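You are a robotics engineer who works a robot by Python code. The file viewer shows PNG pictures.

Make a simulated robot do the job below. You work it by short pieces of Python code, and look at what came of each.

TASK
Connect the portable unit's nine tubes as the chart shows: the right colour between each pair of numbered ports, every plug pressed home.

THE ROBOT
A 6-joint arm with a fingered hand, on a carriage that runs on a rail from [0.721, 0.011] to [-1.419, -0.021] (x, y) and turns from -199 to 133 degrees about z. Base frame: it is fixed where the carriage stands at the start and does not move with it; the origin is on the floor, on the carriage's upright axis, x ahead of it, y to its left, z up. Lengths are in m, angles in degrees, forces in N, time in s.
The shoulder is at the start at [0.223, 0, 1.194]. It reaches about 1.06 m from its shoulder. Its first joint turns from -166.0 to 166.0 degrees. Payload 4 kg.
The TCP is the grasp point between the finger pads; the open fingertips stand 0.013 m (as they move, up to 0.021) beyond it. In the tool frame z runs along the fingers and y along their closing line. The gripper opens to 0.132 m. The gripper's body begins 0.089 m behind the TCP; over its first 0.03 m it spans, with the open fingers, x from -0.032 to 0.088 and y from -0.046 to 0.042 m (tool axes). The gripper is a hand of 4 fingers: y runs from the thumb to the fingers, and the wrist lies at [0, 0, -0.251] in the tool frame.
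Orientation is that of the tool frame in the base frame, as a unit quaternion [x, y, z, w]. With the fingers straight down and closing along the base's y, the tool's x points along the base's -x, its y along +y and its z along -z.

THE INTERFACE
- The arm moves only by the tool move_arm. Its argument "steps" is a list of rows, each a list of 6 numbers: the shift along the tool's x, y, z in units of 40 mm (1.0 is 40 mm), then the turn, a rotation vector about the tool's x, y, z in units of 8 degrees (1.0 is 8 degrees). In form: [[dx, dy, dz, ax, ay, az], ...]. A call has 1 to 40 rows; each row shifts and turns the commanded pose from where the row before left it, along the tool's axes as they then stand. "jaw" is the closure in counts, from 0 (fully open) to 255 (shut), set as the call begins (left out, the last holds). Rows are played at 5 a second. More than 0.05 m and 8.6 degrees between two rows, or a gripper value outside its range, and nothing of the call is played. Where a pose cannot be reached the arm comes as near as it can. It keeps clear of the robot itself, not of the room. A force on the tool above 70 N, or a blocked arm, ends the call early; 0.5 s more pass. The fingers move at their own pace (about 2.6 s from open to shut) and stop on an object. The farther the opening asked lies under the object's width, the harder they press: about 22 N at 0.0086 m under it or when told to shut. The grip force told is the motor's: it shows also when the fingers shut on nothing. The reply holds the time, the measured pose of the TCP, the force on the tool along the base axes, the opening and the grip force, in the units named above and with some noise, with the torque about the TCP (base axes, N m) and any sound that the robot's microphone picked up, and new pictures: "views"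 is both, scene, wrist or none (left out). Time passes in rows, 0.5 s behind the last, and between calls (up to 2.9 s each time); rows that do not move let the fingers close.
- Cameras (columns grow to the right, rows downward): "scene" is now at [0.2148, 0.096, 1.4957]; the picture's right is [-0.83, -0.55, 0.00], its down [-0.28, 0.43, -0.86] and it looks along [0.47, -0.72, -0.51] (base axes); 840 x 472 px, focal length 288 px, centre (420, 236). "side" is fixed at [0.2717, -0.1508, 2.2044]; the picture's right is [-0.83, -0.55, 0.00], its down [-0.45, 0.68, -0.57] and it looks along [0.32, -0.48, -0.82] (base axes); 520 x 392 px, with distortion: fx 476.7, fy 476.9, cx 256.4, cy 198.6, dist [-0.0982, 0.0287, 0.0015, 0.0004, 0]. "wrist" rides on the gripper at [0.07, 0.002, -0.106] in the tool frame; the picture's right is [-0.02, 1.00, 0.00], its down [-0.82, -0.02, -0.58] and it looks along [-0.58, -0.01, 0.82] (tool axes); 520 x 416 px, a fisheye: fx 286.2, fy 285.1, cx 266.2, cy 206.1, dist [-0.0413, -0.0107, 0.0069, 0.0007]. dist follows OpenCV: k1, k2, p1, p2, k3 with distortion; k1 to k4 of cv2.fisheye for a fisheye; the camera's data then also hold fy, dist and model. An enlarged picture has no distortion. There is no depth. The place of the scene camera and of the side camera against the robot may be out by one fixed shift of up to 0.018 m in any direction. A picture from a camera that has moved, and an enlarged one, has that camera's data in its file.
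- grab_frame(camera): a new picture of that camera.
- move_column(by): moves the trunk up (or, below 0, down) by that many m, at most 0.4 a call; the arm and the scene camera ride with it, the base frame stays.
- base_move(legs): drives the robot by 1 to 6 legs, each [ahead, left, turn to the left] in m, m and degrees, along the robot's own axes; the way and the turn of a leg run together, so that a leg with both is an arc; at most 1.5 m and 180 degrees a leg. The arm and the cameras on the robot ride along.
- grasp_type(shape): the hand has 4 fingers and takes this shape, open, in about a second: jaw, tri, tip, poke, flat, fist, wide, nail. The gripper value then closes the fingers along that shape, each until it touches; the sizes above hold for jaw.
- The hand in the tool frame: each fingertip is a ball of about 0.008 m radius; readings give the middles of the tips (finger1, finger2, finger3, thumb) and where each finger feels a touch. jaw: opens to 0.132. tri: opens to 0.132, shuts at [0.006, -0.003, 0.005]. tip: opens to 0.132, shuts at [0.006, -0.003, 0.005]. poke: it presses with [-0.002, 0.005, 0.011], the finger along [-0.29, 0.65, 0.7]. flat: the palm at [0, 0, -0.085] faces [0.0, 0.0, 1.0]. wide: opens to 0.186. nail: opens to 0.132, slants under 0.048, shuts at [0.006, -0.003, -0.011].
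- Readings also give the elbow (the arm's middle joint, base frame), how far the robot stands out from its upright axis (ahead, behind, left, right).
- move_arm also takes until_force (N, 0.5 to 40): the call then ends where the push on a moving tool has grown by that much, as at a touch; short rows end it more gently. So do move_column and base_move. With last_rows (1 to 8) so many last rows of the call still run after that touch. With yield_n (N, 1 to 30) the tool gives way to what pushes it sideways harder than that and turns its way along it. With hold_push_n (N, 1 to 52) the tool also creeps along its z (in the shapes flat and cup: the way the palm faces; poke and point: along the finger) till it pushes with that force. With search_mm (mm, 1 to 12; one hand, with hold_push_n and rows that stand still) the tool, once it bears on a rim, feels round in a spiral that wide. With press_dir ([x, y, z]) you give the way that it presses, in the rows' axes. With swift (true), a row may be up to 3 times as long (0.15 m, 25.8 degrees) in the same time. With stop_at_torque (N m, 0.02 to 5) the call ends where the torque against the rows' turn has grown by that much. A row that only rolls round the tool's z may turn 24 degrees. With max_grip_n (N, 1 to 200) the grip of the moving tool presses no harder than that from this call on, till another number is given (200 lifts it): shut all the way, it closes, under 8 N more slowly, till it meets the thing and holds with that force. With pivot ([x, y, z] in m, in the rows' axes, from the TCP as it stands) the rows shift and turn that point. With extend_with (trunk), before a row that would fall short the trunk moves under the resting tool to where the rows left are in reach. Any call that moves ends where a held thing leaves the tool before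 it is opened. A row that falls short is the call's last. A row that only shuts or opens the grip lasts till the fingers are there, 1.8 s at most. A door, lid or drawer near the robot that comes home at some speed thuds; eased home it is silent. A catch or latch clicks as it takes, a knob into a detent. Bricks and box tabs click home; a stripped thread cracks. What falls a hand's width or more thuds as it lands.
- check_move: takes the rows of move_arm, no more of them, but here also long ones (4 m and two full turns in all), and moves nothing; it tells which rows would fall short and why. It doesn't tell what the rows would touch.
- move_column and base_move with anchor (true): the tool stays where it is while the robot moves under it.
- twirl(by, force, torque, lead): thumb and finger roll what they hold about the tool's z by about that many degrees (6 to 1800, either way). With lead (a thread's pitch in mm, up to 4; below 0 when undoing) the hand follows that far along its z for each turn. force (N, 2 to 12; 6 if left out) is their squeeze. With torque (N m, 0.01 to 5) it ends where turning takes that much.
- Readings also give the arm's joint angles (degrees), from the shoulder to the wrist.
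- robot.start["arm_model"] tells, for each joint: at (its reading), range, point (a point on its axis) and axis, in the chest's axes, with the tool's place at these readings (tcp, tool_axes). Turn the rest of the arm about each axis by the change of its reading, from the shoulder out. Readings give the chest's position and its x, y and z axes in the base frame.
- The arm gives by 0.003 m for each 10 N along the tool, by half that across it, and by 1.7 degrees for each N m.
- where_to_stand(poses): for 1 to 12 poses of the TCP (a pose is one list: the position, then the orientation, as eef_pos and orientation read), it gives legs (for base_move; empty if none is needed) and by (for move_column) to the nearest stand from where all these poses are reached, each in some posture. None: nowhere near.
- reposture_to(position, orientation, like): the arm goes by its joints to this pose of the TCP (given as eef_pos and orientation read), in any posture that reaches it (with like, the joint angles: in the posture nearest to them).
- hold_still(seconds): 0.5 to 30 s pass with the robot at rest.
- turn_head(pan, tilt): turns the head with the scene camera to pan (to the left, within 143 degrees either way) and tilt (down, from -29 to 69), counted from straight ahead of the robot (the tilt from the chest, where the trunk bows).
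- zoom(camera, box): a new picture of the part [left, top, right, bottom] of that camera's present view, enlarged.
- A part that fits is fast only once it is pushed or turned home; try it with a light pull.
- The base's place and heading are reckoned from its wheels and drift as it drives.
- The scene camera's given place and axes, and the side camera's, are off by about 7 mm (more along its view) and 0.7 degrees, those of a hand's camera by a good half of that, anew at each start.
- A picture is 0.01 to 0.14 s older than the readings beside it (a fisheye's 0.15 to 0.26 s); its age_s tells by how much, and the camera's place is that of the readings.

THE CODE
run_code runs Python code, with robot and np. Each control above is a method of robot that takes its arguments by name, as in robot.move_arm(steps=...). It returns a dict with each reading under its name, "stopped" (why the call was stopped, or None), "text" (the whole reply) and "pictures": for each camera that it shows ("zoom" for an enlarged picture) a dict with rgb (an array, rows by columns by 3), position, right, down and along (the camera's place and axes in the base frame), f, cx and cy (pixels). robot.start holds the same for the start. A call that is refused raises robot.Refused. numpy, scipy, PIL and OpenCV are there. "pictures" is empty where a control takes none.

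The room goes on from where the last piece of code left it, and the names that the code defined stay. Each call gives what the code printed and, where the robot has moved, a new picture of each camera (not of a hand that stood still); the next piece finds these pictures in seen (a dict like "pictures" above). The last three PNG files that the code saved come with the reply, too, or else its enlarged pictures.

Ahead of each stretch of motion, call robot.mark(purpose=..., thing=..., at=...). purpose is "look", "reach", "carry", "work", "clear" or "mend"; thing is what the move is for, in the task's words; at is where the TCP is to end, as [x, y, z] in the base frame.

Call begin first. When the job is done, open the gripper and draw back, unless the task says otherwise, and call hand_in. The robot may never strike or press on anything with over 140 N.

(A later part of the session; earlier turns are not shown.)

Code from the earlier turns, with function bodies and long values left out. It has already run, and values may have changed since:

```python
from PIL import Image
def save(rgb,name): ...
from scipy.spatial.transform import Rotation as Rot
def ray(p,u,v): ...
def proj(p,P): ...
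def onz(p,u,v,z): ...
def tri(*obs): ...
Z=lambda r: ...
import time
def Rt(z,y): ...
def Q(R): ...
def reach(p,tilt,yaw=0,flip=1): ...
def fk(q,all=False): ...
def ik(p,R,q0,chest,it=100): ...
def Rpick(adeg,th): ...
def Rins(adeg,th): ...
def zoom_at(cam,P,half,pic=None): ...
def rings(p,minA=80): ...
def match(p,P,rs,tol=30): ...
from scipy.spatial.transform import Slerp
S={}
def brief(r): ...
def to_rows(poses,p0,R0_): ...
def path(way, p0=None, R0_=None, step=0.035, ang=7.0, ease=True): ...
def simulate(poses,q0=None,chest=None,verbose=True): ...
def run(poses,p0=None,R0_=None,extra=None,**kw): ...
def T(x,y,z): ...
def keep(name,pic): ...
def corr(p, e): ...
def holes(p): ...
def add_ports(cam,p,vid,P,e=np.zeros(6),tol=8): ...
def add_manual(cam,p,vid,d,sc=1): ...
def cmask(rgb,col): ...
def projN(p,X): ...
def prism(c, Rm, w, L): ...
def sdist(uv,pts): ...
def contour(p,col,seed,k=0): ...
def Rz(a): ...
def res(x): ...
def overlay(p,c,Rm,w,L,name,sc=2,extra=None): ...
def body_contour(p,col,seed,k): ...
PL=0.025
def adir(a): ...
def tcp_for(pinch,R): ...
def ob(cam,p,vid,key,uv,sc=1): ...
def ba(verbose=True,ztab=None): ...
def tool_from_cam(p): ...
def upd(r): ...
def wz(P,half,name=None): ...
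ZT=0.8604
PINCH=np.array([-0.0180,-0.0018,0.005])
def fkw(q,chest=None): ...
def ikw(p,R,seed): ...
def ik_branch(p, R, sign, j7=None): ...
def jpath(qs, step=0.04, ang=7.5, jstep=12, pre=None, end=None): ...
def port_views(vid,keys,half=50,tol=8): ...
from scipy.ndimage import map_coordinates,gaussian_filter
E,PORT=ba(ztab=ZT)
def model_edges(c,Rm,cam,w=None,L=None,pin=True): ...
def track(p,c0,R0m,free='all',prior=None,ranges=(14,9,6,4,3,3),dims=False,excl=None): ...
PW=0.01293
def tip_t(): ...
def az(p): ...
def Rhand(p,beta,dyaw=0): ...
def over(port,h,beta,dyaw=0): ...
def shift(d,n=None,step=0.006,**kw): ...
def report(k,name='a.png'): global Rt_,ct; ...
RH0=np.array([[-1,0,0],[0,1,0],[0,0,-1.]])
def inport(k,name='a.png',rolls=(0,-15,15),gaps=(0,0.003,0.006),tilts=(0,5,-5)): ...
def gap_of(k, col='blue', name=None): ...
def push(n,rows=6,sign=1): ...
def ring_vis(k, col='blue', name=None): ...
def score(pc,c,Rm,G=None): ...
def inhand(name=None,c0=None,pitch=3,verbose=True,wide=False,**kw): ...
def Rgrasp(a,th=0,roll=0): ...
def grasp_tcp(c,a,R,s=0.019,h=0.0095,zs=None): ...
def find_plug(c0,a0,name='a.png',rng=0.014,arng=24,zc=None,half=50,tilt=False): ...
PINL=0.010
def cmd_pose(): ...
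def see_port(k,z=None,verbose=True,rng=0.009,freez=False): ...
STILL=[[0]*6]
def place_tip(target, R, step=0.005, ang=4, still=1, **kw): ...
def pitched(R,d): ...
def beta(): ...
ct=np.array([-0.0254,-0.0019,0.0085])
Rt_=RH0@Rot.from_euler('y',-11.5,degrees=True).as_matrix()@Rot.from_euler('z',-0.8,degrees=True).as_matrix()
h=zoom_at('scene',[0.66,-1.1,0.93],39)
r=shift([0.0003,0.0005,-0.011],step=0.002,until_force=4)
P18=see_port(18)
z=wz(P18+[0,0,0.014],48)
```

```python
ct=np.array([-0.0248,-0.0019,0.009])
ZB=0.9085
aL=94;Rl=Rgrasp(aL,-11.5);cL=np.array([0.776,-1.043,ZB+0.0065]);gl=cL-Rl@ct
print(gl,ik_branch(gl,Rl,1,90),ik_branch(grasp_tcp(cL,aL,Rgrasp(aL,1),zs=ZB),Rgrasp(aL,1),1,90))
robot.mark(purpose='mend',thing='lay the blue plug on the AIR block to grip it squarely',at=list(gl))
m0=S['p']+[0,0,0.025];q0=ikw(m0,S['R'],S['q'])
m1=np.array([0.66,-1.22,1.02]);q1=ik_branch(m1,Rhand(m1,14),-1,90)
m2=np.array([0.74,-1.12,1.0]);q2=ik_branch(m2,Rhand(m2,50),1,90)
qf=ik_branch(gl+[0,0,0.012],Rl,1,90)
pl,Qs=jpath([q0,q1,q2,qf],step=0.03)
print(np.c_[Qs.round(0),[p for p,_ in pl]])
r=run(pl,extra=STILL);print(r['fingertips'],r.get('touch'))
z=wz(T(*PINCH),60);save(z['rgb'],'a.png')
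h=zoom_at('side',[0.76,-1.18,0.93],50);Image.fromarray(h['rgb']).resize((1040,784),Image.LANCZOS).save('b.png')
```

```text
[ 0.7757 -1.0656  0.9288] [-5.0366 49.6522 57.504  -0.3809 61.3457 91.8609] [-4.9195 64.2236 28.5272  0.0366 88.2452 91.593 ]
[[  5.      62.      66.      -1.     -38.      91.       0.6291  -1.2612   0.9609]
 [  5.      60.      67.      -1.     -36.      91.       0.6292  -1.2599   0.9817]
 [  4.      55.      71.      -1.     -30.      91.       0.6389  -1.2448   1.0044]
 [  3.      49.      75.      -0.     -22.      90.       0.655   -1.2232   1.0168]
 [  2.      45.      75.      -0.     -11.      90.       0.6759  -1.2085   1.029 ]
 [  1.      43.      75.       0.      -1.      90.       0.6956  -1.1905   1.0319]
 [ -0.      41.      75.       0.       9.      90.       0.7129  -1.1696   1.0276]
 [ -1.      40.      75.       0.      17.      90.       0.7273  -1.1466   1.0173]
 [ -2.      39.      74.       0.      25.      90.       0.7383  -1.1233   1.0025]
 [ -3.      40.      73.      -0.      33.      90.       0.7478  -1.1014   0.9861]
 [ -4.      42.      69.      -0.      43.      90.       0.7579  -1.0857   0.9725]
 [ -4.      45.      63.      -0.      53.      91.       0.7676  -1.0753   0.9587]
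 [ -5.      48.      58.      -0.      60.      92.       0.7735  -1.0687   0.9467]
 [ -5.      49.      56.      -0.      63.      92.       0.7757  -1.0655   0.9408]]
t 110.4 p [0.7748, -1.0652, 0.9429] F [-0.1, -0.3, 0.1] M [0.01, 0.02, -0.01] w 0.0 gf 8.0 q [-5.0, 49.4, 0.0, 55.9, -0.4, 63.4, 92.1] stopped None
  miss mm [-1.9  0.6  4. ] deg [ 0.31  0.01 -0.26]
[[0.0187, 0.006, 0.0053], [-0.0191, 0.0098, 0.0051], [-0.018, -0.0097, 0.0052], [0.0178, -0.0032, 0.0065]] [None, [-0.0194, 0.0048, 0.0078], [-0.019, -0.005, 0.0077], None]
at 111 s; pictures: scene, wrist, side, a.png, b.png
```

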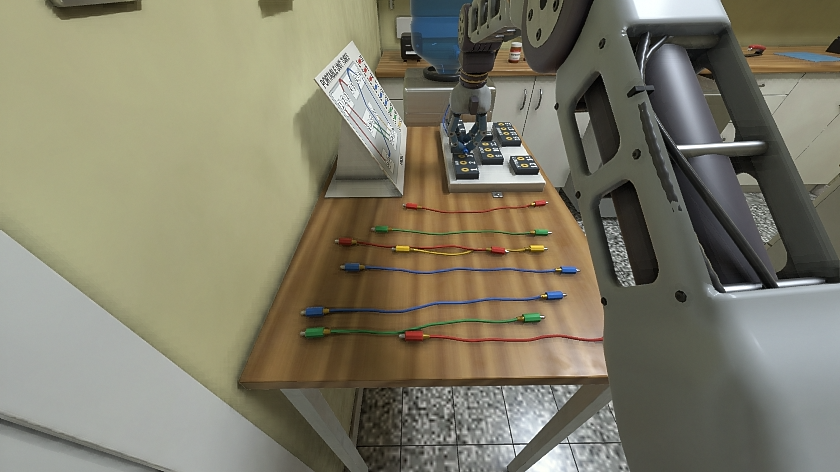

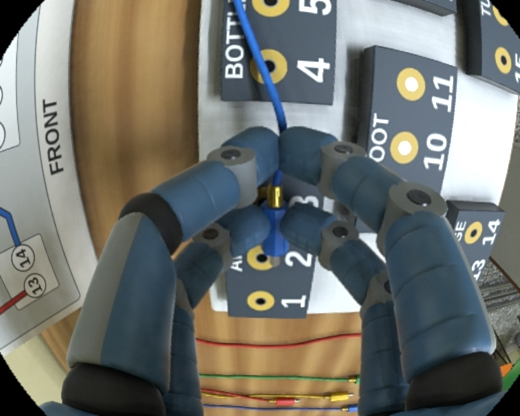

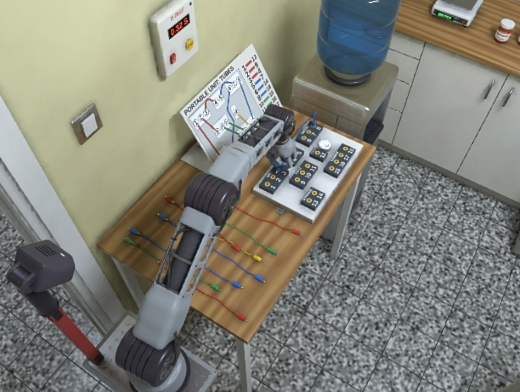

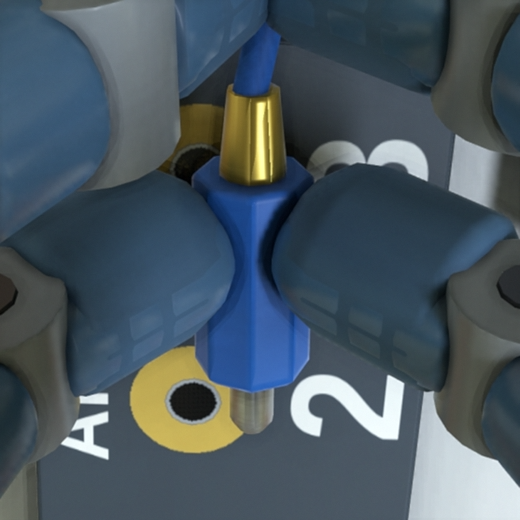

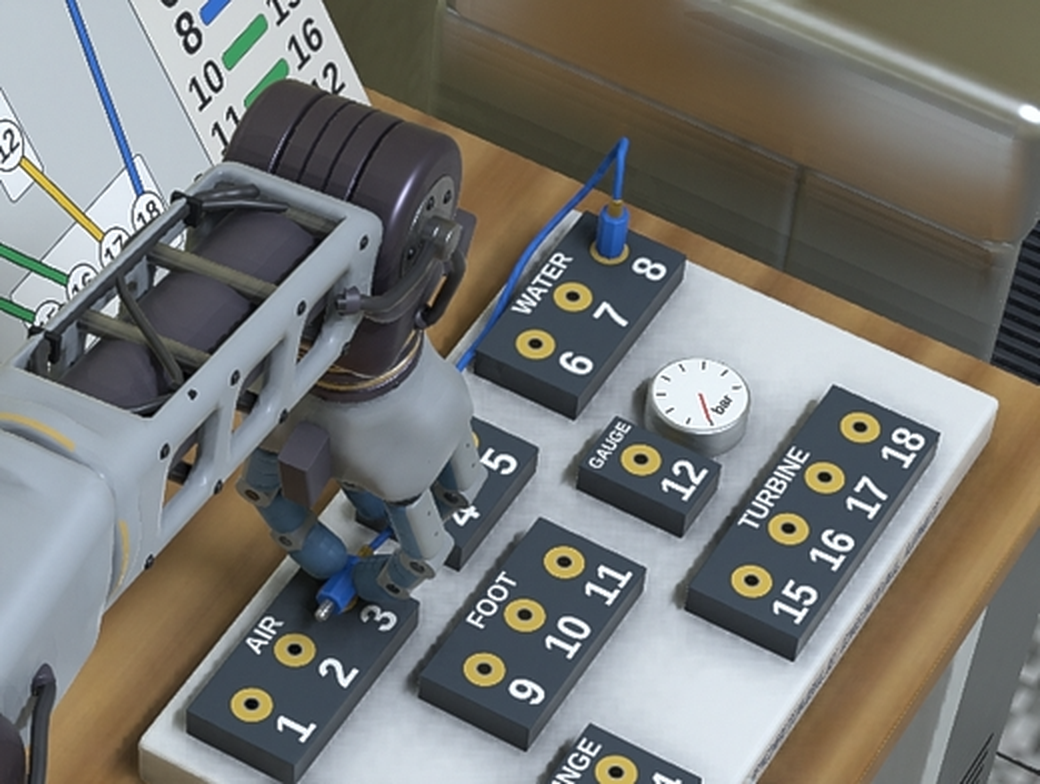

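```python
r=shift([0.001,-0.002,-0.019],step=0.004,until_force=2.5);print(r.get('touch'))
pin0=T(*PINCH);Rn=Rgrasp(aL,0.5)
ps=[];sl=Slerp([0,1],Rot.from_matrix([S['R'],Rn]))
for u in (0,0.3,0.7,1.0):
    R_=sl(u).as_matrix();ps.append((pin0+[0,0,0.002*u]-R_@PINCH,R_))
simulate(ps)
r=run(ps,jaw=214,extra=STILL)
c2,a2=find_plug(T(*PINCH)+adir(aL)*0.006,aL,zc=ZB+PW/2)
```

```text
t 114.4 p [0.7776, -1.0677, 0.9313] F [-0.6, 0.2, 1.5] M [0.01, 0.0, -0.03] w 0.0 gf 8.5 q [-5.1, 50.2, 0.0, 56.2, -0.4, 62.4, 92.1] stopped stopped in row 5: the force on the tool changed by as much as was asked; the commanded pose now lies on the row's line, as far along as the tool got
  moved mm [  1.1  -2.7 -13.5] asked [  1.  -2. -19.]
[None, [-0.0188, 0.0053, 0.007], [-0.0191, -0.005, 0.0074], None]
n 4 ok True err 0.0 
 min [-5. 50. 28. -0. 62. 92.] max [-5. 64. 56.  0. 89. 92.] maxstep [ 0.  6. 11.  0. 10.  0.] end [-5. 64. 28.  0. 89. 92.]
t 116.3 p [0.7778, -1.069, 0.9311] F [-1.0, 0.8, -0.8] M [-0.02, 0.02, -0.02] w 0.0223 gf 0.1 q [-5.0, 64.3, 0.0, 27.3, 0.1, 88.9, 91.9] stopped None
  miss mm [ 1.4 -0.6 -0.1] deg [-0.01 -0.01 -0.17]
plug at [ 0.7795 -1.0505  0.915 ] a 92.7 score 420 med 0.35 in tool [-0.0187 -0.0044  0.0148]
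at 116 s; pictures: scene, wrist, side, a.png
```

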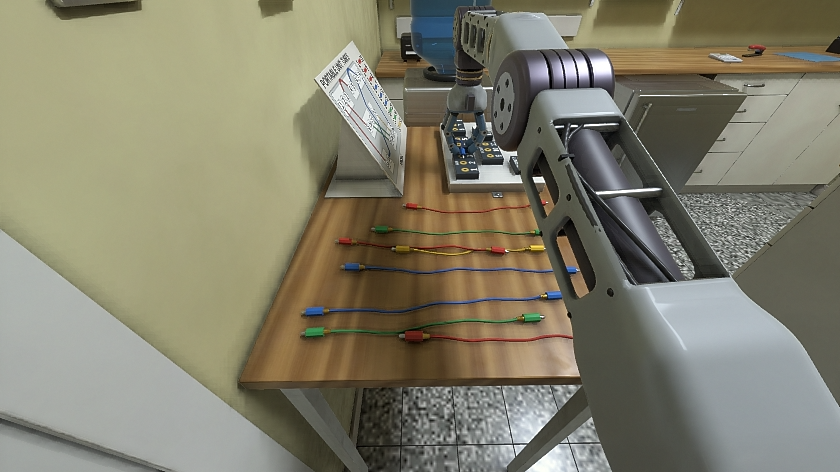

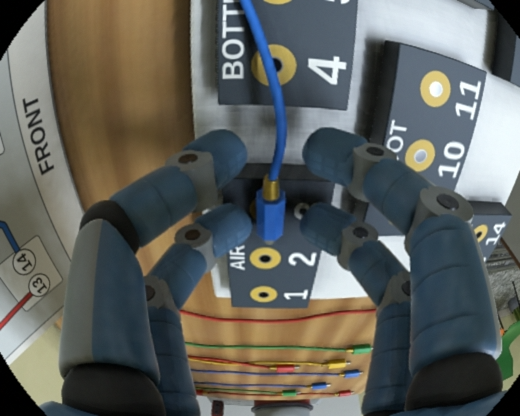

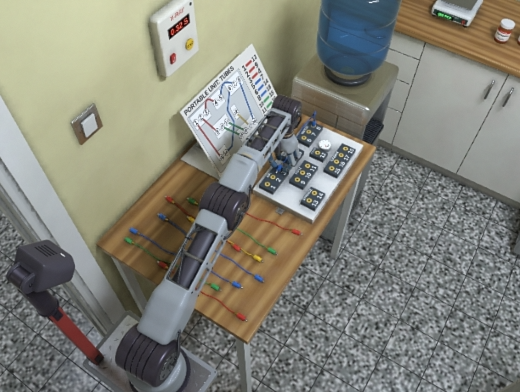

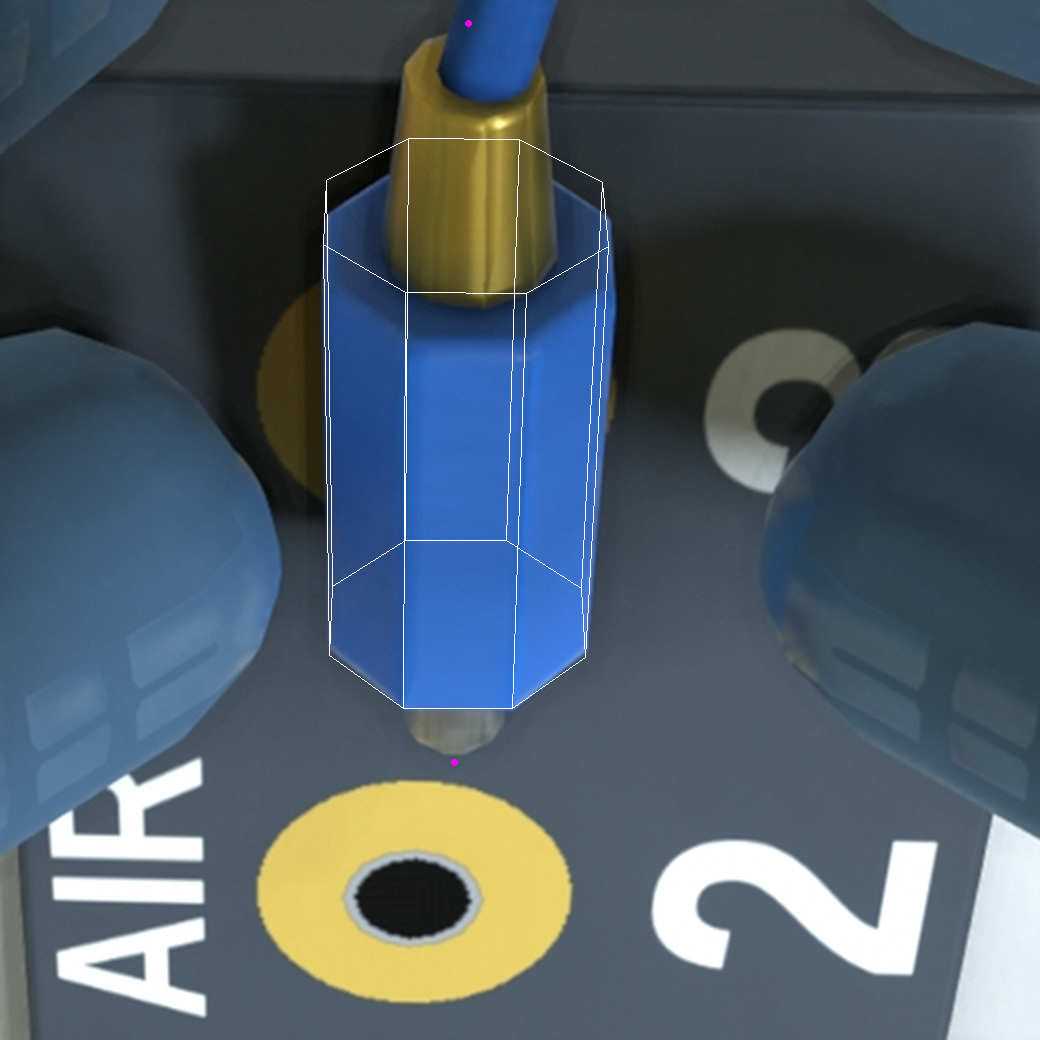

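```python
def find_plug6(c0,a0,zs,name='a.png',pitches=(0,5,10,15),half=50,rng=0.006):
    # plug resting with its lowest point on the surface zs, maybe tilted pin down
    c0=np.array(c0,float);z=wz(c0,half);pc=corr(z,E['wrist']);G=gaussian_filter(np.asarray(pc['rgb']).astype(float),(1,1,0))
    G2=gaussian_filter(np.asarray(pc['rgb']).astype(float),(2.5,2.5,0));gy,gx=np.gradient(G2,axis=0),np.gradient(G2,axis=1)
    low=lambda c,Rm:min(prism(c,Rm,PW,PL)[:,2].min(),(c+Rm[:,0]*(PL/2+0.0075))[2]-0.0025)
    gr=np.arange(-rng,rng+1e-6,0.0006);D=np.array([(x,y,0) for x in gr for y in gr]);cand=[];t=np.array([.15,.35,.65,.85])
    for a in a0+np.arange(-9,9.1,3):
      for pi in pitches:
       for ro in (0,15,-15):
        Rm=Rz(a)@Rot.from_euler('y',pi,degrees=True).as_matrix()@Rot.from_euler('x',ro,degrees=True).as_matrix();cc=c0+[0,0,zs-low(c0,Rm)]
        A=np.array([(i,j) for i,j,wt in model_edges(cc,Rm,pc['position']) if wt==1]);V=prism(cc,Rm,PW,PL)
        uv=projN(pc,(V[None]+D[:,None]).reshape(-1,3)).reshape(len(D),16,2)
        d=uv[:,A[:,1]]-uv[:,A[:,0]];ln=np.linalg.norm(d,axis=2,keepdims=True);n=d[...,::-1]*[-1,1]/ln
        q=np.clip((uv[:,A[:,0]][:,:,None]+t[None,None,:,None]*d[:,:,None]).astype(int),0,519)
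        gg=np.linalg.norm(gx[q[...,1],q[...,0]]*n[:,:,None,0:1]+gy[q[...,1],q[...,0]]*n[:,:,None,1:2],axis=3)
        s=(np.minimum(gg,4)*np.minimum(ln/40,2)).sum((1,2));i=np.argmax(s);cand.append((s[i],cc+D[i],Rm))
    cand.sort(key=lambda x:-x[0]);best=None
    for _,c,Rm in cand[:6]:
        c,Rm,info=track(pc,c,Rm,prior=lambda c,Rm:[(low(c,Rm)-zs)/0.0003],ranges=(7,5,3,3))
        sc=score(pc,c,Rm,G)
        if best is None or sc>best[0]:best=(sc,c,Rm,info)
    sc,c,Rm,info=best;a=np.degrees(np.arctan2(Rm[1,0],Rm[0,0]))%360
    print('plug at',c,'a',round(a,1),'pin down',np.degrees(np.arcsin(-Rm[2,0])).round(1),'score',round(sc),'med',round(info['med'],2),'in tool',S['R'].T@(c-S['p']))
    if name:overlay(pc,c,Rm,PW,PL,name)
    return c,a,Rm
c2,a2,Rm2=find_plug6(c2,a2,ZB)
```

```text
plug at [ 0.7796 -1.0516  0.9177] a 92.2 pin down 10.5 score 494 med 0.24 in tool [-0.0176 -0.0044  0.0121]
at 116 s; pictures: a.png
```

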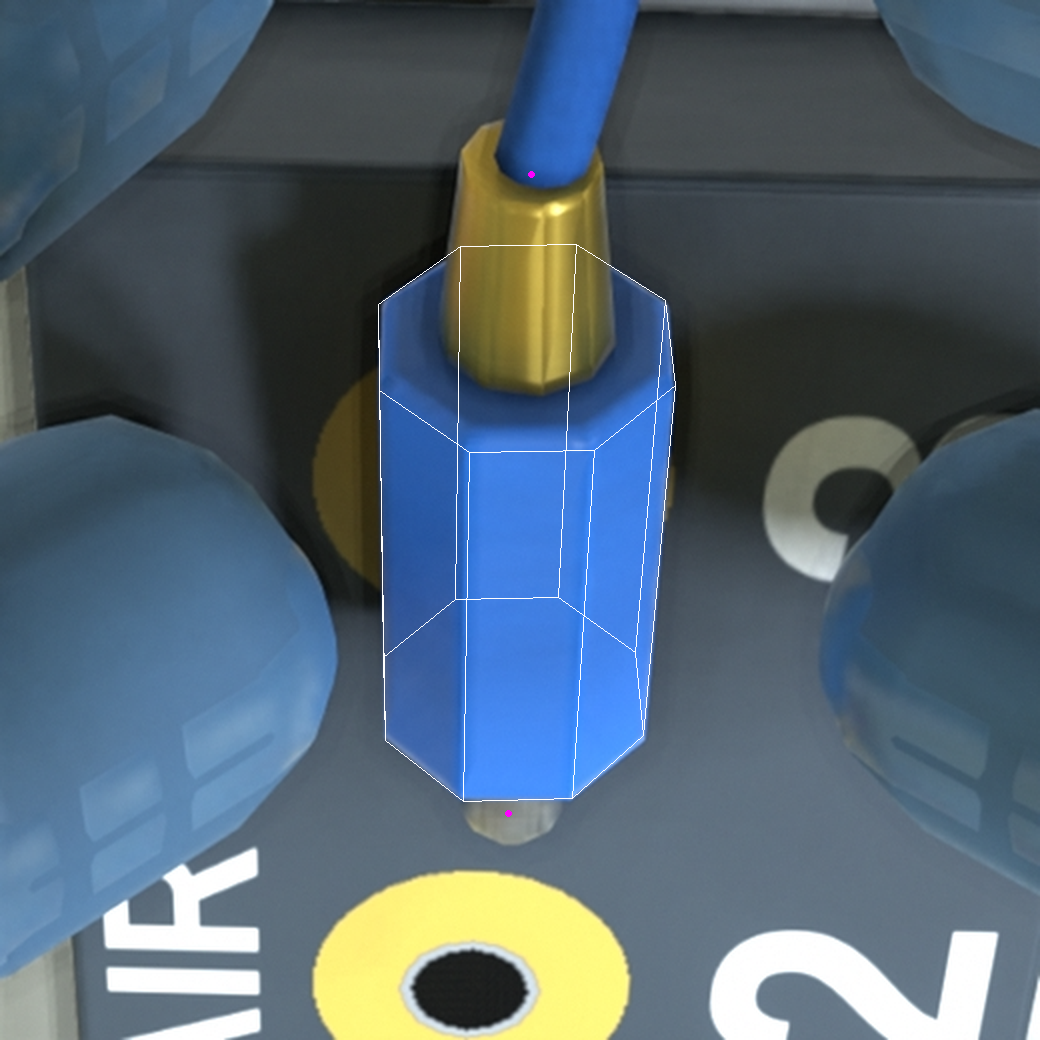

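```python
Rg=Rgrasp(a2,-1);g=grasp_tcp(c2,a2,Rg,s=0.0185,h=0.0098,zs=ZB)
robot.mark(purpose='reach',thing='loose plug of the blue tube',at=list(g))
pl=path([(g,Rg)],step=0.005,ease=False);simulate(pl)
r=run(pl,extra=STILL);print(r.get('touch'))
z=wz(T(*PINCH),50);save(z['rgb'],'b.png')
r=upd(robot.move_arm(steps=STILL*5,jaw=255));brief(r);print(r['fingertips'],r.get('touch'))
ct,Rt_=inhand('a.png',pitch=8,c0=(-0.024,-0.002,0.006))
```

```text
n 2 ok True err 0.0 
 min [-5. 64. 27. -0. 86. 92.] max [-5. 64. 29.  0. 89. 94.] maxstep [0. 0. 1. 0. 1. 1.] end [-5. 64. 29. -0. 86. 94.]
t 117.3 p [0.7802, -1.077, 0.923] F [0.4, 0.7, -0.2] M [-0.01, -0.03, -0.03] w 0.0223 gf 0.2 q [-5.2, 64.3, 0.0, 28.3, -0.1, 86.2, 93.4] stopped None
  miss mm [ 1.2 -1.   0.9] deg [-0.18  0.08  0.25]
None
t 119.4 p [0.7801, -1.077, 0.9232] F [1.4, -0.2, 0.9] M [-0.01, -0.01, 0.01] w 0.0001 gf 21.9 q [-5.2, 64.3, 0.0, 28.3, -0.1, 86.2, 93.4] stopped None
[[0.0174, 0.0053, 0.0062], [-0.0177, 0.0118, 0.004], [-0.0182, -0.0102, 0.0043], [0.0182, -0.0017, 0.0035]] [None, [-0.019, 0.0075, 0.0041], [-0.0183, -0.006, 0.0038], None]
in hand: centre [-0.0219 -0.0009  0.0049] pitch 6.8 side 3.1 roll 1.4 tip [-0.0442  0.0003  0.0075] score 438 med 0.19
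at 119 s; pictures: scene, wrist, side, b.png, a.png
```

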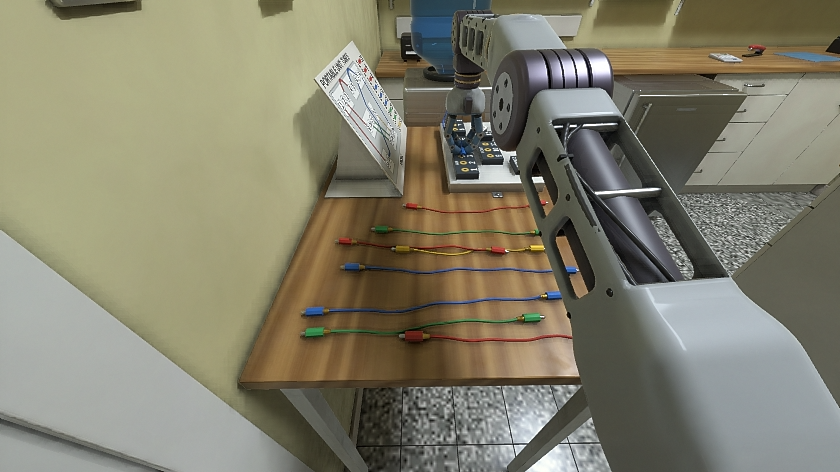

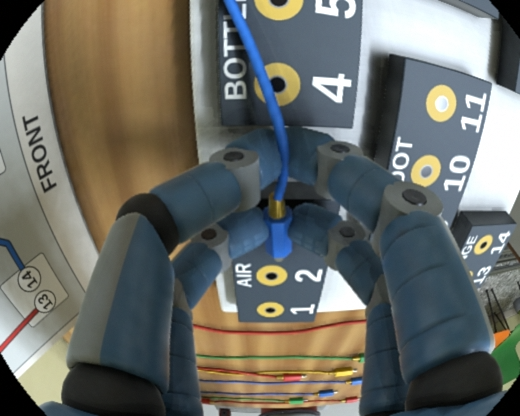

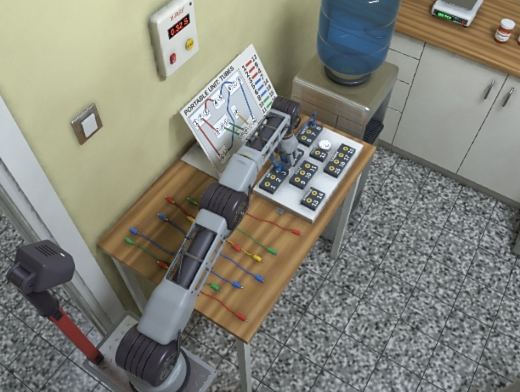

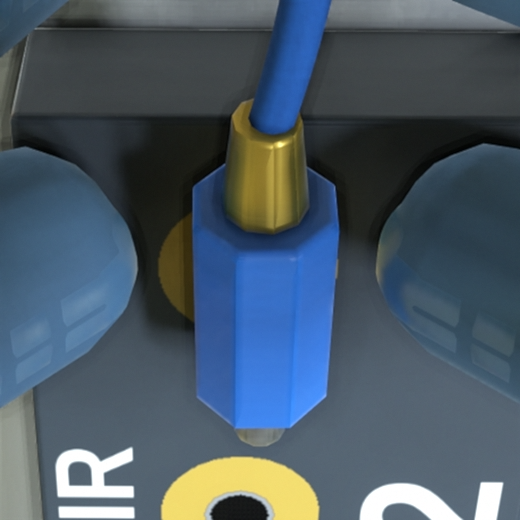

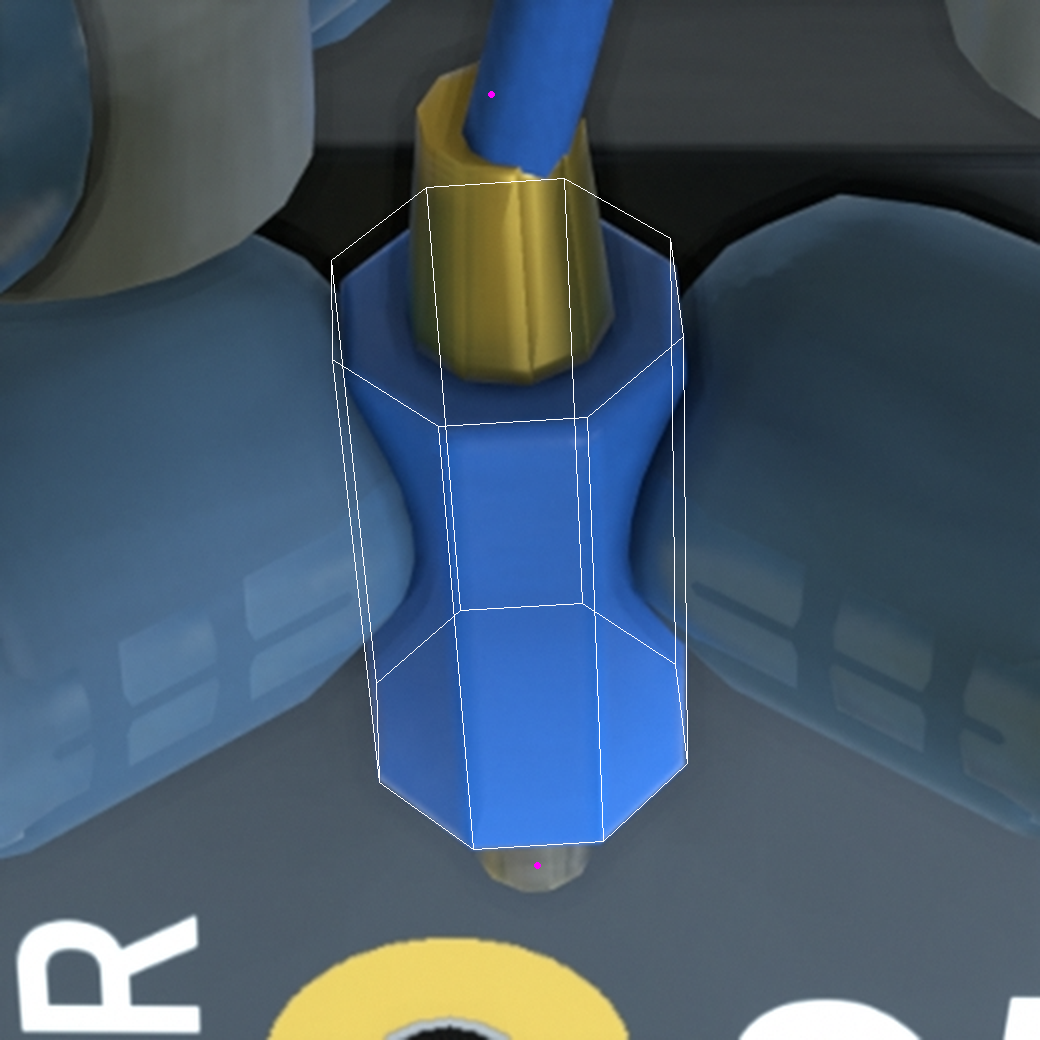

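```python
NS=12
def prism(c,Rm,w,L):
    a=np.radians(22.5+45*np.arange(8));r=w/2/np.cos(np.radians(22.5));b=np.radians(360/NS*np.arange(NS))
    V=[[s*L/2,r*np.cos(t),r*np.sin(t)] for s in (-1,1) for t in a]+[[-L/2,0.00385*np.cos(t),0.00385*np.sin(t)] for t in b]+[[-L/2-0.010,0.0029*np.cos(t),0.0029*np.sin(t)] for t in b]
    return np.asarray(c)+np.array(V)@Rm.T
def model_edges(c,Rm,cam,w=None,L=None,pin=True):
    w=w or PW;L=L or PL
    V=prism(c,Rm,w,L);an=np.radians(45+45*np.arange(8))
    N=np.column_stack([0*an,np.cos(an),np.sin(an)])@Rm.T
    vis=((cam-V[:8])*N).sum(1)>0
    vr=(-Rm[:,0])@(cam-V[0])>0;vf=Rm[:,0]@(cam-V[8])>0
    tc=Rm.T@(cam-c);tc=tc[1:]/np.linalg.norm(tc[1:]);Ed=[]
    for i in range(8):
        j=(i+1)%8
        if vis[i] or vis[i-1]:Ed.append((i,8+i,1.0 if vis[i]!=vis[i-1] else 0.3))
        hidden=vr and (np.cos(an[i])*tc[0]+np.sin(an[i])*tc[1])<-0.9
        if (vis[i] or vr) and not hidden:Ed.append((i,j,1.0 if vis[i]!=vr else 0.4))
        if vis[i] or vf:Ed.append((8+i,8+j,1.0 if vis[i]!=vf else 0.4))
    b=np.radians(360/NS*(np.arange(NS)+0.5));dd=np.cos(b)*tc[0]+np.sin(b)*tc[1]
    for i in range(NS):
        if vr and dd[i]>0.3:Ed.append((16+i,16+(i+1)%NS,1.0))
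        if (dd[i]>0)!=(dd[i-1]>0):Ed.append((16+i,16+NS+i,1.0))
    return Ed
def enh(p):
    q=dict(p);q['raw']=p['rgb'];q['rgb']=(np.sqrt(np.asarray(p['rgb'])/255.)*255).astype(np.uint8);return q
def grid(pc,bases,D,cap=3):
    # bases: list of (centre, axes); D: shifts to try
    G2=gaussian_filter(np.asarray(pc['rgb']).astype(float),(2.5,2.5,0));gy,gx=np.gradient(G2,axis=0),np.gradient(G2,axis=1)
    t=np.array([.2,.5,.8]);cand=[]
    for c,Rm in bases:
        A=np.array([(i,j) for i,j,wt in model_edges(c,Rm,pc['position']) if wt==1]);V=prism(c,Rm,PW,PL)
        uv=projN(pc,(V[None]+D[:,None]).reshape(-1,3)).reshape(len(D),len(V),2)
        d=uv[:,A[:,1]]-uv[:,A[:,0]];ln=np.linalg.norm(d,axis=2,keepdims=True)+1e-6;n=d[...,::-1]*[-1,1]/ln
        q=np.clip((uv[:,A[:,0]][:,:,None]+t[None,None,:,None]*d[:,:,None]).astype(int),0,519)
        gg=np.linalg.norm(gx[q[...,1],q[...,0]]*n[:,:,None,0:1]+gy[q[...,1],q[...,0]]*n[:,:,None,1:2],axis=3)
        s=(np.minimum(gg,cap)*np.minimum(ln/35,1.5)).sum((1,2));i=np.argmax(s);cand.append((s[i],c+D[i],Rm))
    cand.sort(key=lambda x:-x[0]);return cand
def refine(pc,cand,prior,n=6,free='all'):
    G=gaussian_filter(np.asarray(pc['rgb']).astype(float),(1,1,0));best=None
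    for _,c,Rm in cand[:n]:
        try:c,Rm,info=track(pc,c,Rm,free,prior=prior,ranges=(7,5,3,3))
        except Exception:continue
        sc=score(pc,c,Rm,G)
        if best is None or sc>best[0]:best=(sc,c,Rm,info)
    return best
def eul(y=0,z=0,x=0):return Rot.from_euler('YZX',[y,z,x],degrees=True).as_matrix()
def inhand(name=None,c0=None,pitch=3,verbose=True,sz=0.0015,**kw):
    pc=enh(corr(wz(T(-0.019,-0.001,0.006),46),E['wrist']))
    cb=np.array(c0 if c0 is not None else (-0.024,-0.0018,0.0075))
    bases=[(T(*cb),S['R']@RH0@eul(pi,si,ro)) for ro in (0,-11,11,22) for pi in pitch+np.arange(-12,12.1,2) for si in (-4,-2,0,2,4)]
    D=np.array([(dx,dy,0) for dx in np.arange(-0.007,0.0071,0.0004) for dy in np.arange(-0.0015,0.0016,0.0005)])@S['R'].T
    sc,c,Rm,info=refine(pc,grid(pc,bases,D),lambda c,Rm:[((S['R'].T@(c-S['p']))[2]-cb[2])/sz])
    ct=S['R'].T@(c-S['p']);Rt_=S['R'].T@Rm;tip=ct+Rt_[:,0]*(PL/2+PINL)
    if verbose:print('in hand: centre',ct,'pitch',np.degrees(np.arctan2(Rt_[2,0],-Rt_[0,0])).round(1),'side',np.degrees(Rt_[1,0]).round(1),'roll',np.degrees(np.arctan2(Rt_[1,2],-Rt_[2,2])).round(1),'tip',tip,'score',round(sc),'med',round(info['med'],2))
    if name:overlay(pc,c,Rm,PW,PL,name)
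    return ct,Rt_
def low(c,Rm):return min(prism(c,Rm,PW,PL)[:,2].min(),(c+Rm[:,0]*(PL/2+0.0075))[2]-0.0025)
def find_plug(c0,a0,name='a.png',rng=0.012,arng=15,zs=None,half=56,pitches=(0,6,12)):
    zs=ZT if zs is None else zs;c0=np.array(c0,float);c0[2]=zs+PW/2
    pc=enh(corr(wz(c0,half),E['wrist']))
    bases=[]
    for a in a0+np.arange(-arng,arng+.1,3):
        for pi in pitches:
            for ro in (0,22):
                Rm=Rz(a)@eul(pi,0,ro);bases.append((c0+[0,0,zs-low(c0,Rm)],Rm))
    gr=np.arange(-rng,rng+1e-6,0.0007);D=np.array([(x,y,0) for x in gr for y in gr])
    sc,c,Rm,info=refine(pc,grid(pc,bases,D,5),lambda c,Rm:[(low(c,Rm)-zs)/0.0002])
    a=np.degrees(np.arctan2(Rm[1,0],Rm[0,0]))%360
    print('plug at',c,'a',round(a,1),'pin down',np.degrees(np.arcsin(-Rm[2,0])).round(1),'score',round(sc),'med',round(info['med'],2),'in tool',S['R'].T@(c-S['p']))
    if name:overlay(pc,c,Rm,PW,PL,name)
    S['Rm']=Rm
    return c,a
t0=time.time();ct,Rt_=inhand('a.png',pitch=8,c0=(-0.023,-0.001,0.006));print(time.time()-t0)
def Rupright(p,dyaw=0,extra_beta=0):
    # hand orientation that makes the held plug vertical, fingers along the arm's plane
    R=Rhand(p,0,dyaw);ax=R@Rt_[:,0];v=np.cross(ax,[0,0,-1.]);R=Rot.from_rotvec(v/np.linalg.norm(v)*np.arcsin(np.linalg.norm(v))).as_matrix()@R
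    return pitched(R,extra_beta)
def over(port,h,dyaw=0,extra_beta=0):
    R=Rupright(PORT[port],dyaw,extra_beta);return PORT[port]+[0,0,h]-R@tip_t(),R
PORT[18]=np.array([0.6325,-1.2645,0.9085]);PORT[17]=np.array([0.632,-1.229,0.9085]);PORT[16]=np.array([0.6314,-1.193,0.9085]);PORT[15]=np.array([0.6308,-1.157,0.9085])
pf,Rf=over(18,0.012)
m0=S['p']+[0,-0.008,0.03];q0=ikw(m0,Rgrasp(a2,-10),S['q'])
m1=np.array([0.775,-1.17,1.07]);q1=ik_branch(m1,Rhand(m1,42),1,90)
m2=np.array([0.72,-1.295,1.11]);q2=ik_branch(m2,Rhand(m2,12),-1,90)
m3=np.array([0.65,-1.312,1.035]);q3=ik_branch(m3,Rhand(m3,8),-1,90)
qf=ik_branch(pf,Rf,-1,90)
pl,Qs=jpath([q0,q1,q2,q3,qf],step=0.032);print(Qs[-3:].round(0),len(pl))
```

```text
in hand: centre [-0.0241 -0.0007  0.0068] pitch 7.8 side 2.2 roll 0.9 tip [-0.0463  0.0001  0.0099] score 631 med 0.15
11.707441806793213
[[  5.  61.  58.  -0. -23.  92.]
 [  5.  60.  64.  -1. -26.  92.]
 [  5.  59.  66.  -1. -27.  93.]] 20
at 122 s; pictures: a.png
```

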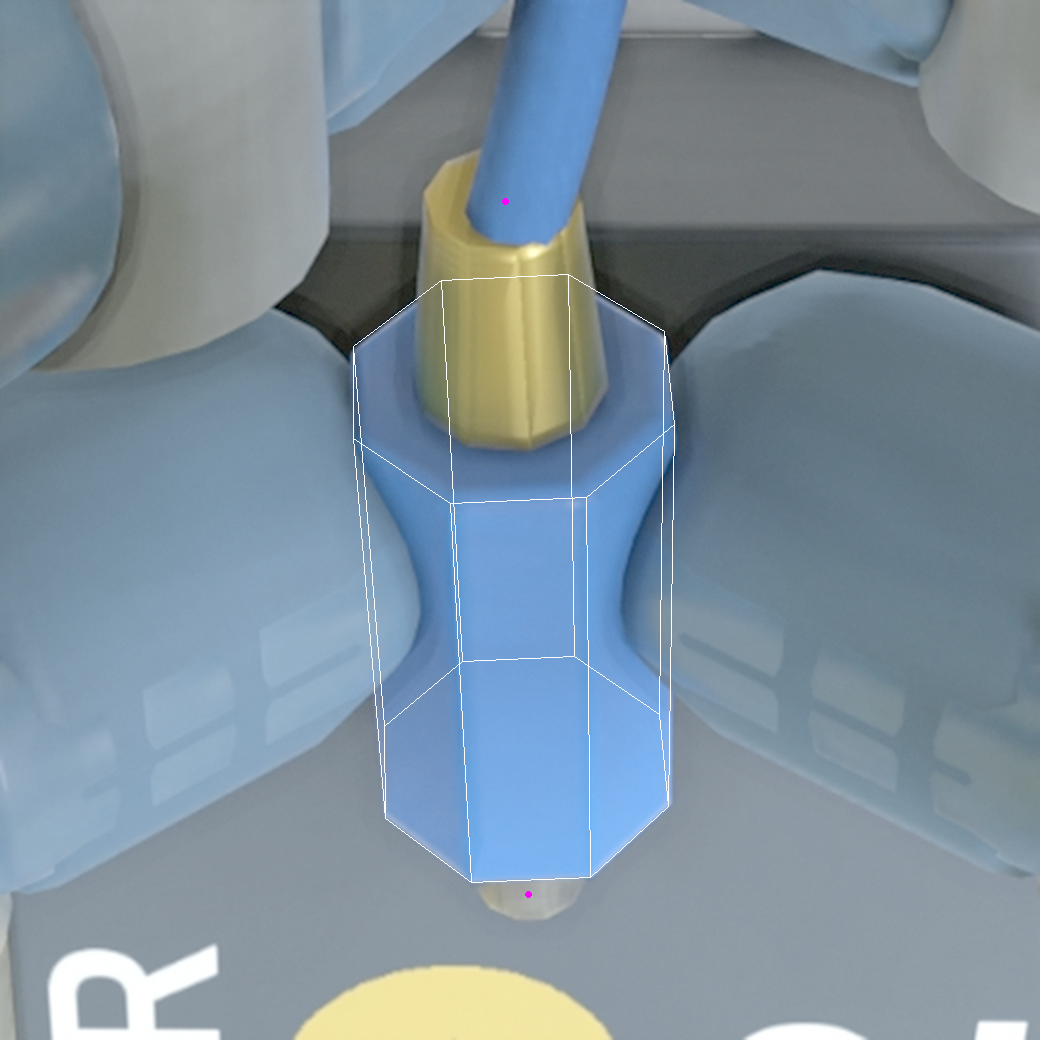

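```python
m1=np.array([0.805,-1.18,1.06]);q1=ik_branch(m1,Rhand(m1,42),1,90)
m2=np.array([0.81,-1.31,1.125]);q2=ik_branch(m2,Rhand(m2,7),-1,90)
m2b=np.array([0.735,-1.327,1.11]);q2b=ik_branch(m2b,Rhand(m2b,4),-1,90)
m3=np.array([0.65,-1.312,1.035]);q3=ik_branch(m3,Rhand(m3,6),-1,90)
pl,Qs=jpath([q0,q1,q2,q2b,q3,qf],step=0.034);print(np.c_[Qs.round(0),[p for p,_ in pl]][8:])
c=robot.check_move(steps=to_rows(pl,S['p'],S['R']));print(c['text'][:100])
assert c['text'].startswith('every row')
robot.mark(purpose='carry',thing='loose plug of the blue tube, to port 18',at=list(pf))
r=run(pl,extra=STILL*2);print(r['fingertips'],r.get('touch'))
def measure(k,name='a.png'):
    global ct,Rt_
    ct,Rt_=inhand(name,c0=ct,pitch=np.degrees(np.arctan2(Rt_[2,0],-Rt_[0,0])))
    P=see_port(k);print('tip-port mm',((T(*tip_t())-P)*1000).round(1),'axis',(S['R']@Rt_[:,0]).round(3),'beta',beta().round(1));return P
P=measure(18)
h=zoom_at('side',[0.70,-1.22,0.93],50);save(h['rgb'],'b.png')
```

```text
[[ -6.      47.      56.      -0.      19.      90.       0.8088  -1.2176   1.0889]
 [ -6.      50.      52.      -0.      13.      90.       0.8112  -1.2471   1.1049]
 [ -6.      54.      47.      -0.       6.      90.       0.8126  -1.2756   1.1183]
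 [ -6.      59.      41.      -0.       0.      90.       0.812   -1.301    1.1267]
 [ -4.      63.      36.      -0.      -3.      90.       0.7918  -1.3176   1.1178]
 [ -3.      64.      35.      -0.      -4.      90.       0.7597  -1.3241   1.1102]
 [ -1.      65.      35.      -0.      -6.      90.       0.7265  -1.3271   1.1115]
 [  1.      64.      37.      -0.      -8.      90.       0.6962  -1.326    1.0981]
 [  2.      64.      41.      -0.     -11.      90.       0.6732  -1.322    1.0739]
 [  3.      64.      45.      -0.     -13.      90.       0.6554  -1.3152   1.0461]
 [  4.      63.      50.      -0.     -17.      90.       0.6422  -1.304    1.0173]
 [  5.      61.      58.      -0.     -22.      91.       0.6335  -1.2848   0.9911]
 [  5.      60.      64.      -1.     -26.      92.       0.6312  -1.2683   0.9745]
 [  5.      59.      66.      -1.     -27.      93.       0.6311  -1.2608   0.9677]]
every row is in reach
fingertips at the last pose, as now bent (base frame): [[0.625, -1.267, 0.983]
t 130.2 p [0.6313, -1.2583, 0.969] F [0.2, -0.6, 0.6] M [0.0, 0.01, 0.02] w 0.0001 gf 22.1 q [4.9, 59.0, 0.0, 66.4, -0.9, -27.4, 92.8] stopped None
  miss mm [-0.5  1.4  0.9] deg [0.17 0.01 0.12]
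[[0.0174, 0.0053, 0.0062], [-0.0177, 0.0118, 0.004], [-0.0182, -0.0102, 0.0043], [0.0182, -0.0017, 0.0035]] [None, [-0.0184, 0.0065, 0.0038], [-0.0182, -0.0059, 0.0042], None]
in hand: centre [-0.0256 -0.0008  0.0091] pitch 7.9 side 1.3 roll 1.9 tip [-0.0479 -0.0003  0.0122] score 654 med 0.31
port 18 [ 0.6323 -1.2659  0.9085] off mm [-0.2 -1.4  0. ] ring d 17.99 n 341 by size [-0.2 -1.4 -0.1]
tip-port mm [-0.   0.8 11.1] axis [ 0.015  0.    -1.   ] beta 7.9
at 130 s; pictures: scene, wrist, side, a.png, b.png
```

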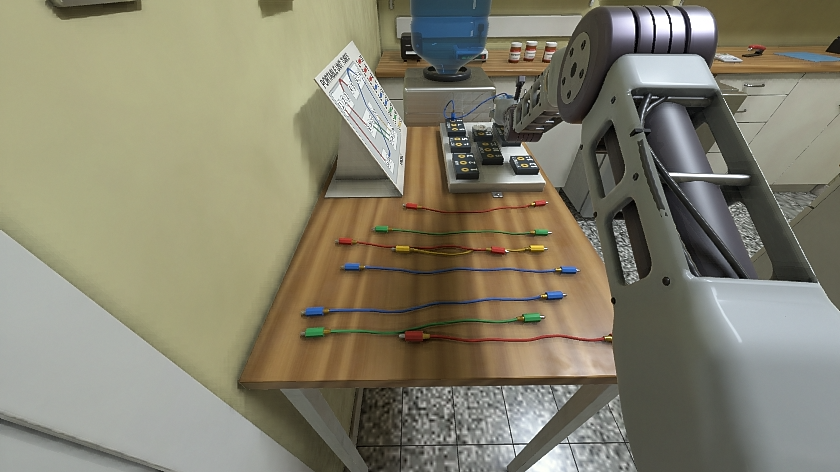

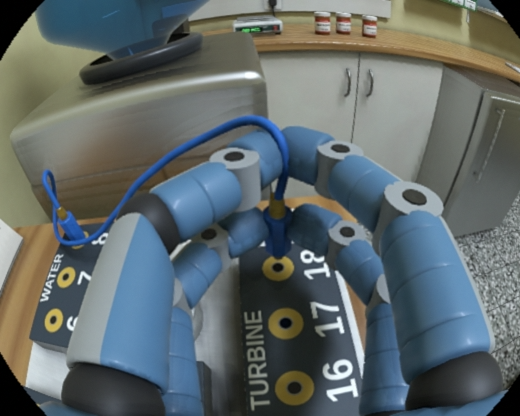

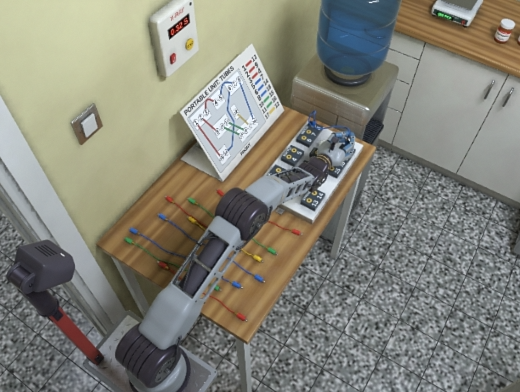

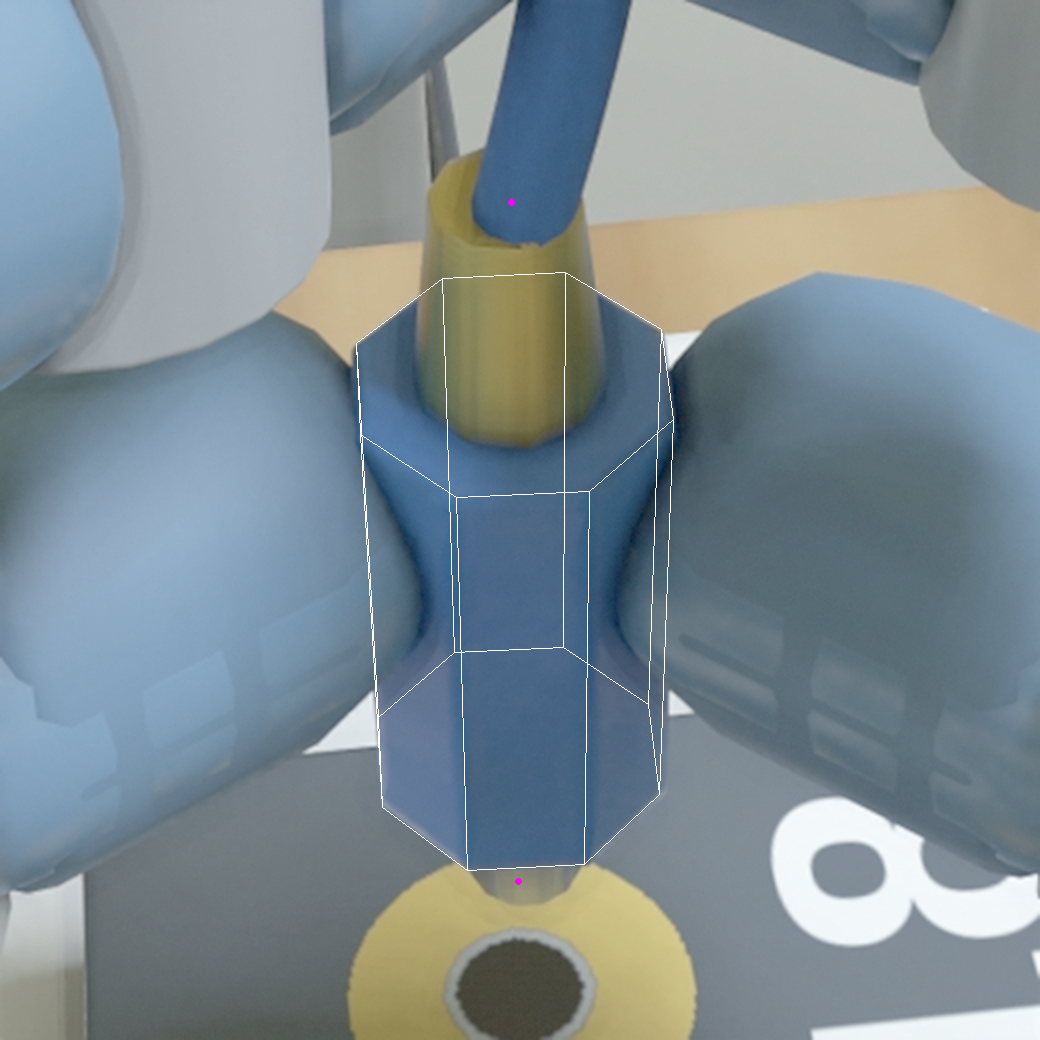

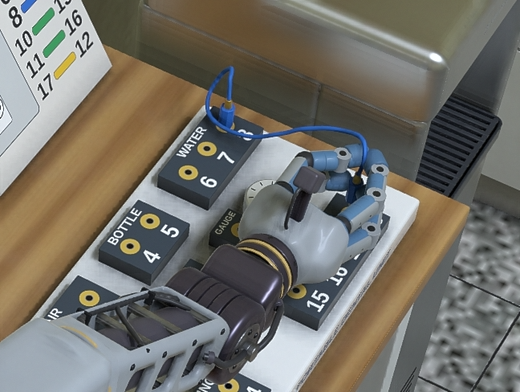

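```python
def touch_z():
    r=S['r'];t=r.get('touch');f=r['fingertips']
    if not t or t[1] is None or t[2] is None:return None
    fz=(f[1][2]+f[2][2])/2;return fz+1.9*((t[1][2]+t[2][2])/2-fz)
def measure(k,name='a.png',zc=None):
    global ct,Rt_
    pit=np.degrees(np.arctan2(Rt_[2,0],-Rt_[0,0]));tz=touch_z()
    z0=zc if zc is not None else tz+0.0006+0.006*np.sin(np.radians(pit))
    c0=ct+np.array([-0.7,0,0.85])/0.85*(z0-ct[2]);print('touch z',round(tz,4))
    ct,Rt_=inhand(name,c0=c0,pitch=pit,sz=0.0002)
    P=see_port(k);print('tip-port mm',((T(*tip_t())-P)*1000).round(1),'axis',(S['R']@Rt_[:,0]).round(3),'beta',beta().round(1));return P
P=measure(18)
def enter(k,P,dyaw=None,extra_beta=0):
    ax=S['R']@Rt_[:,0];v=np.cross(ax,[0,0,-1.]);R=S['R']
    if np.linalg.norm(v)>0.02:R=Rot.from_rotvec(v).as_matrix()@R
    R=pitched(R,extra_beta)
    r=place_tip(P+[0,0,0.0015],R,step=0.005,still=2)
    P=see_port(k);print('tip-port mm',((T(*tip_t())-P)*1000).round(1),'axis',(S['R']@Rt_[:,0]).round(3))
    z=wz(P+[0,0,0.01],48);save(z['rgb'],'b.png');return P
robot.mark(purpose='work',thing='press the blue plug home in port 18',at=list(S['p']+[0,0,-0.022]))
P=enter(18,P)
```

```text
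touch z 0.0039
in hand: centre [-0.0228 -0.0009  0.0057] pitch 11.7 side 1.7 roll 2.7 tip [-0.0448 -0.0003  0.0103] score 651 med 0.26
port 18 [ 0.6323 -1.2659  0.9085] off mm [-0.2 -1.4  0. ] ring d 17.99 n 339 by size [-0.2 -1.4 -0.1]
tip-port mm [-0.   2.3 14.4] axis [ 0.003 -0.066 -0.998] beta 7.9
t 131.3 p [0.6308, -1.2642, 0.9543] F [0.3, -0.3, 0.0] M [0.01, 0.01, -0.01] w 0.0001 gf 22.0 q [4.8, 60.1, 0.0, 63.7, -0.9, -22.3, 92.5] stopped None
  miss mm [ 1.5  0.4 -1.7] deg [-0.15 -0.08  0.04]
port 18 [ 0.6337 -1.2652  0.9085] off mm [ 1.2 -0.7  0. ] ring d 18.09 n 308 by size [ 1.3 -0.3  0.7]
tip-port mm [ 0.2 -0.4 -0.2] axis [ 0.001 -0.003 -1.   ]
at 131 s; pictures: scene, wrist, side, a.png, b.png
```

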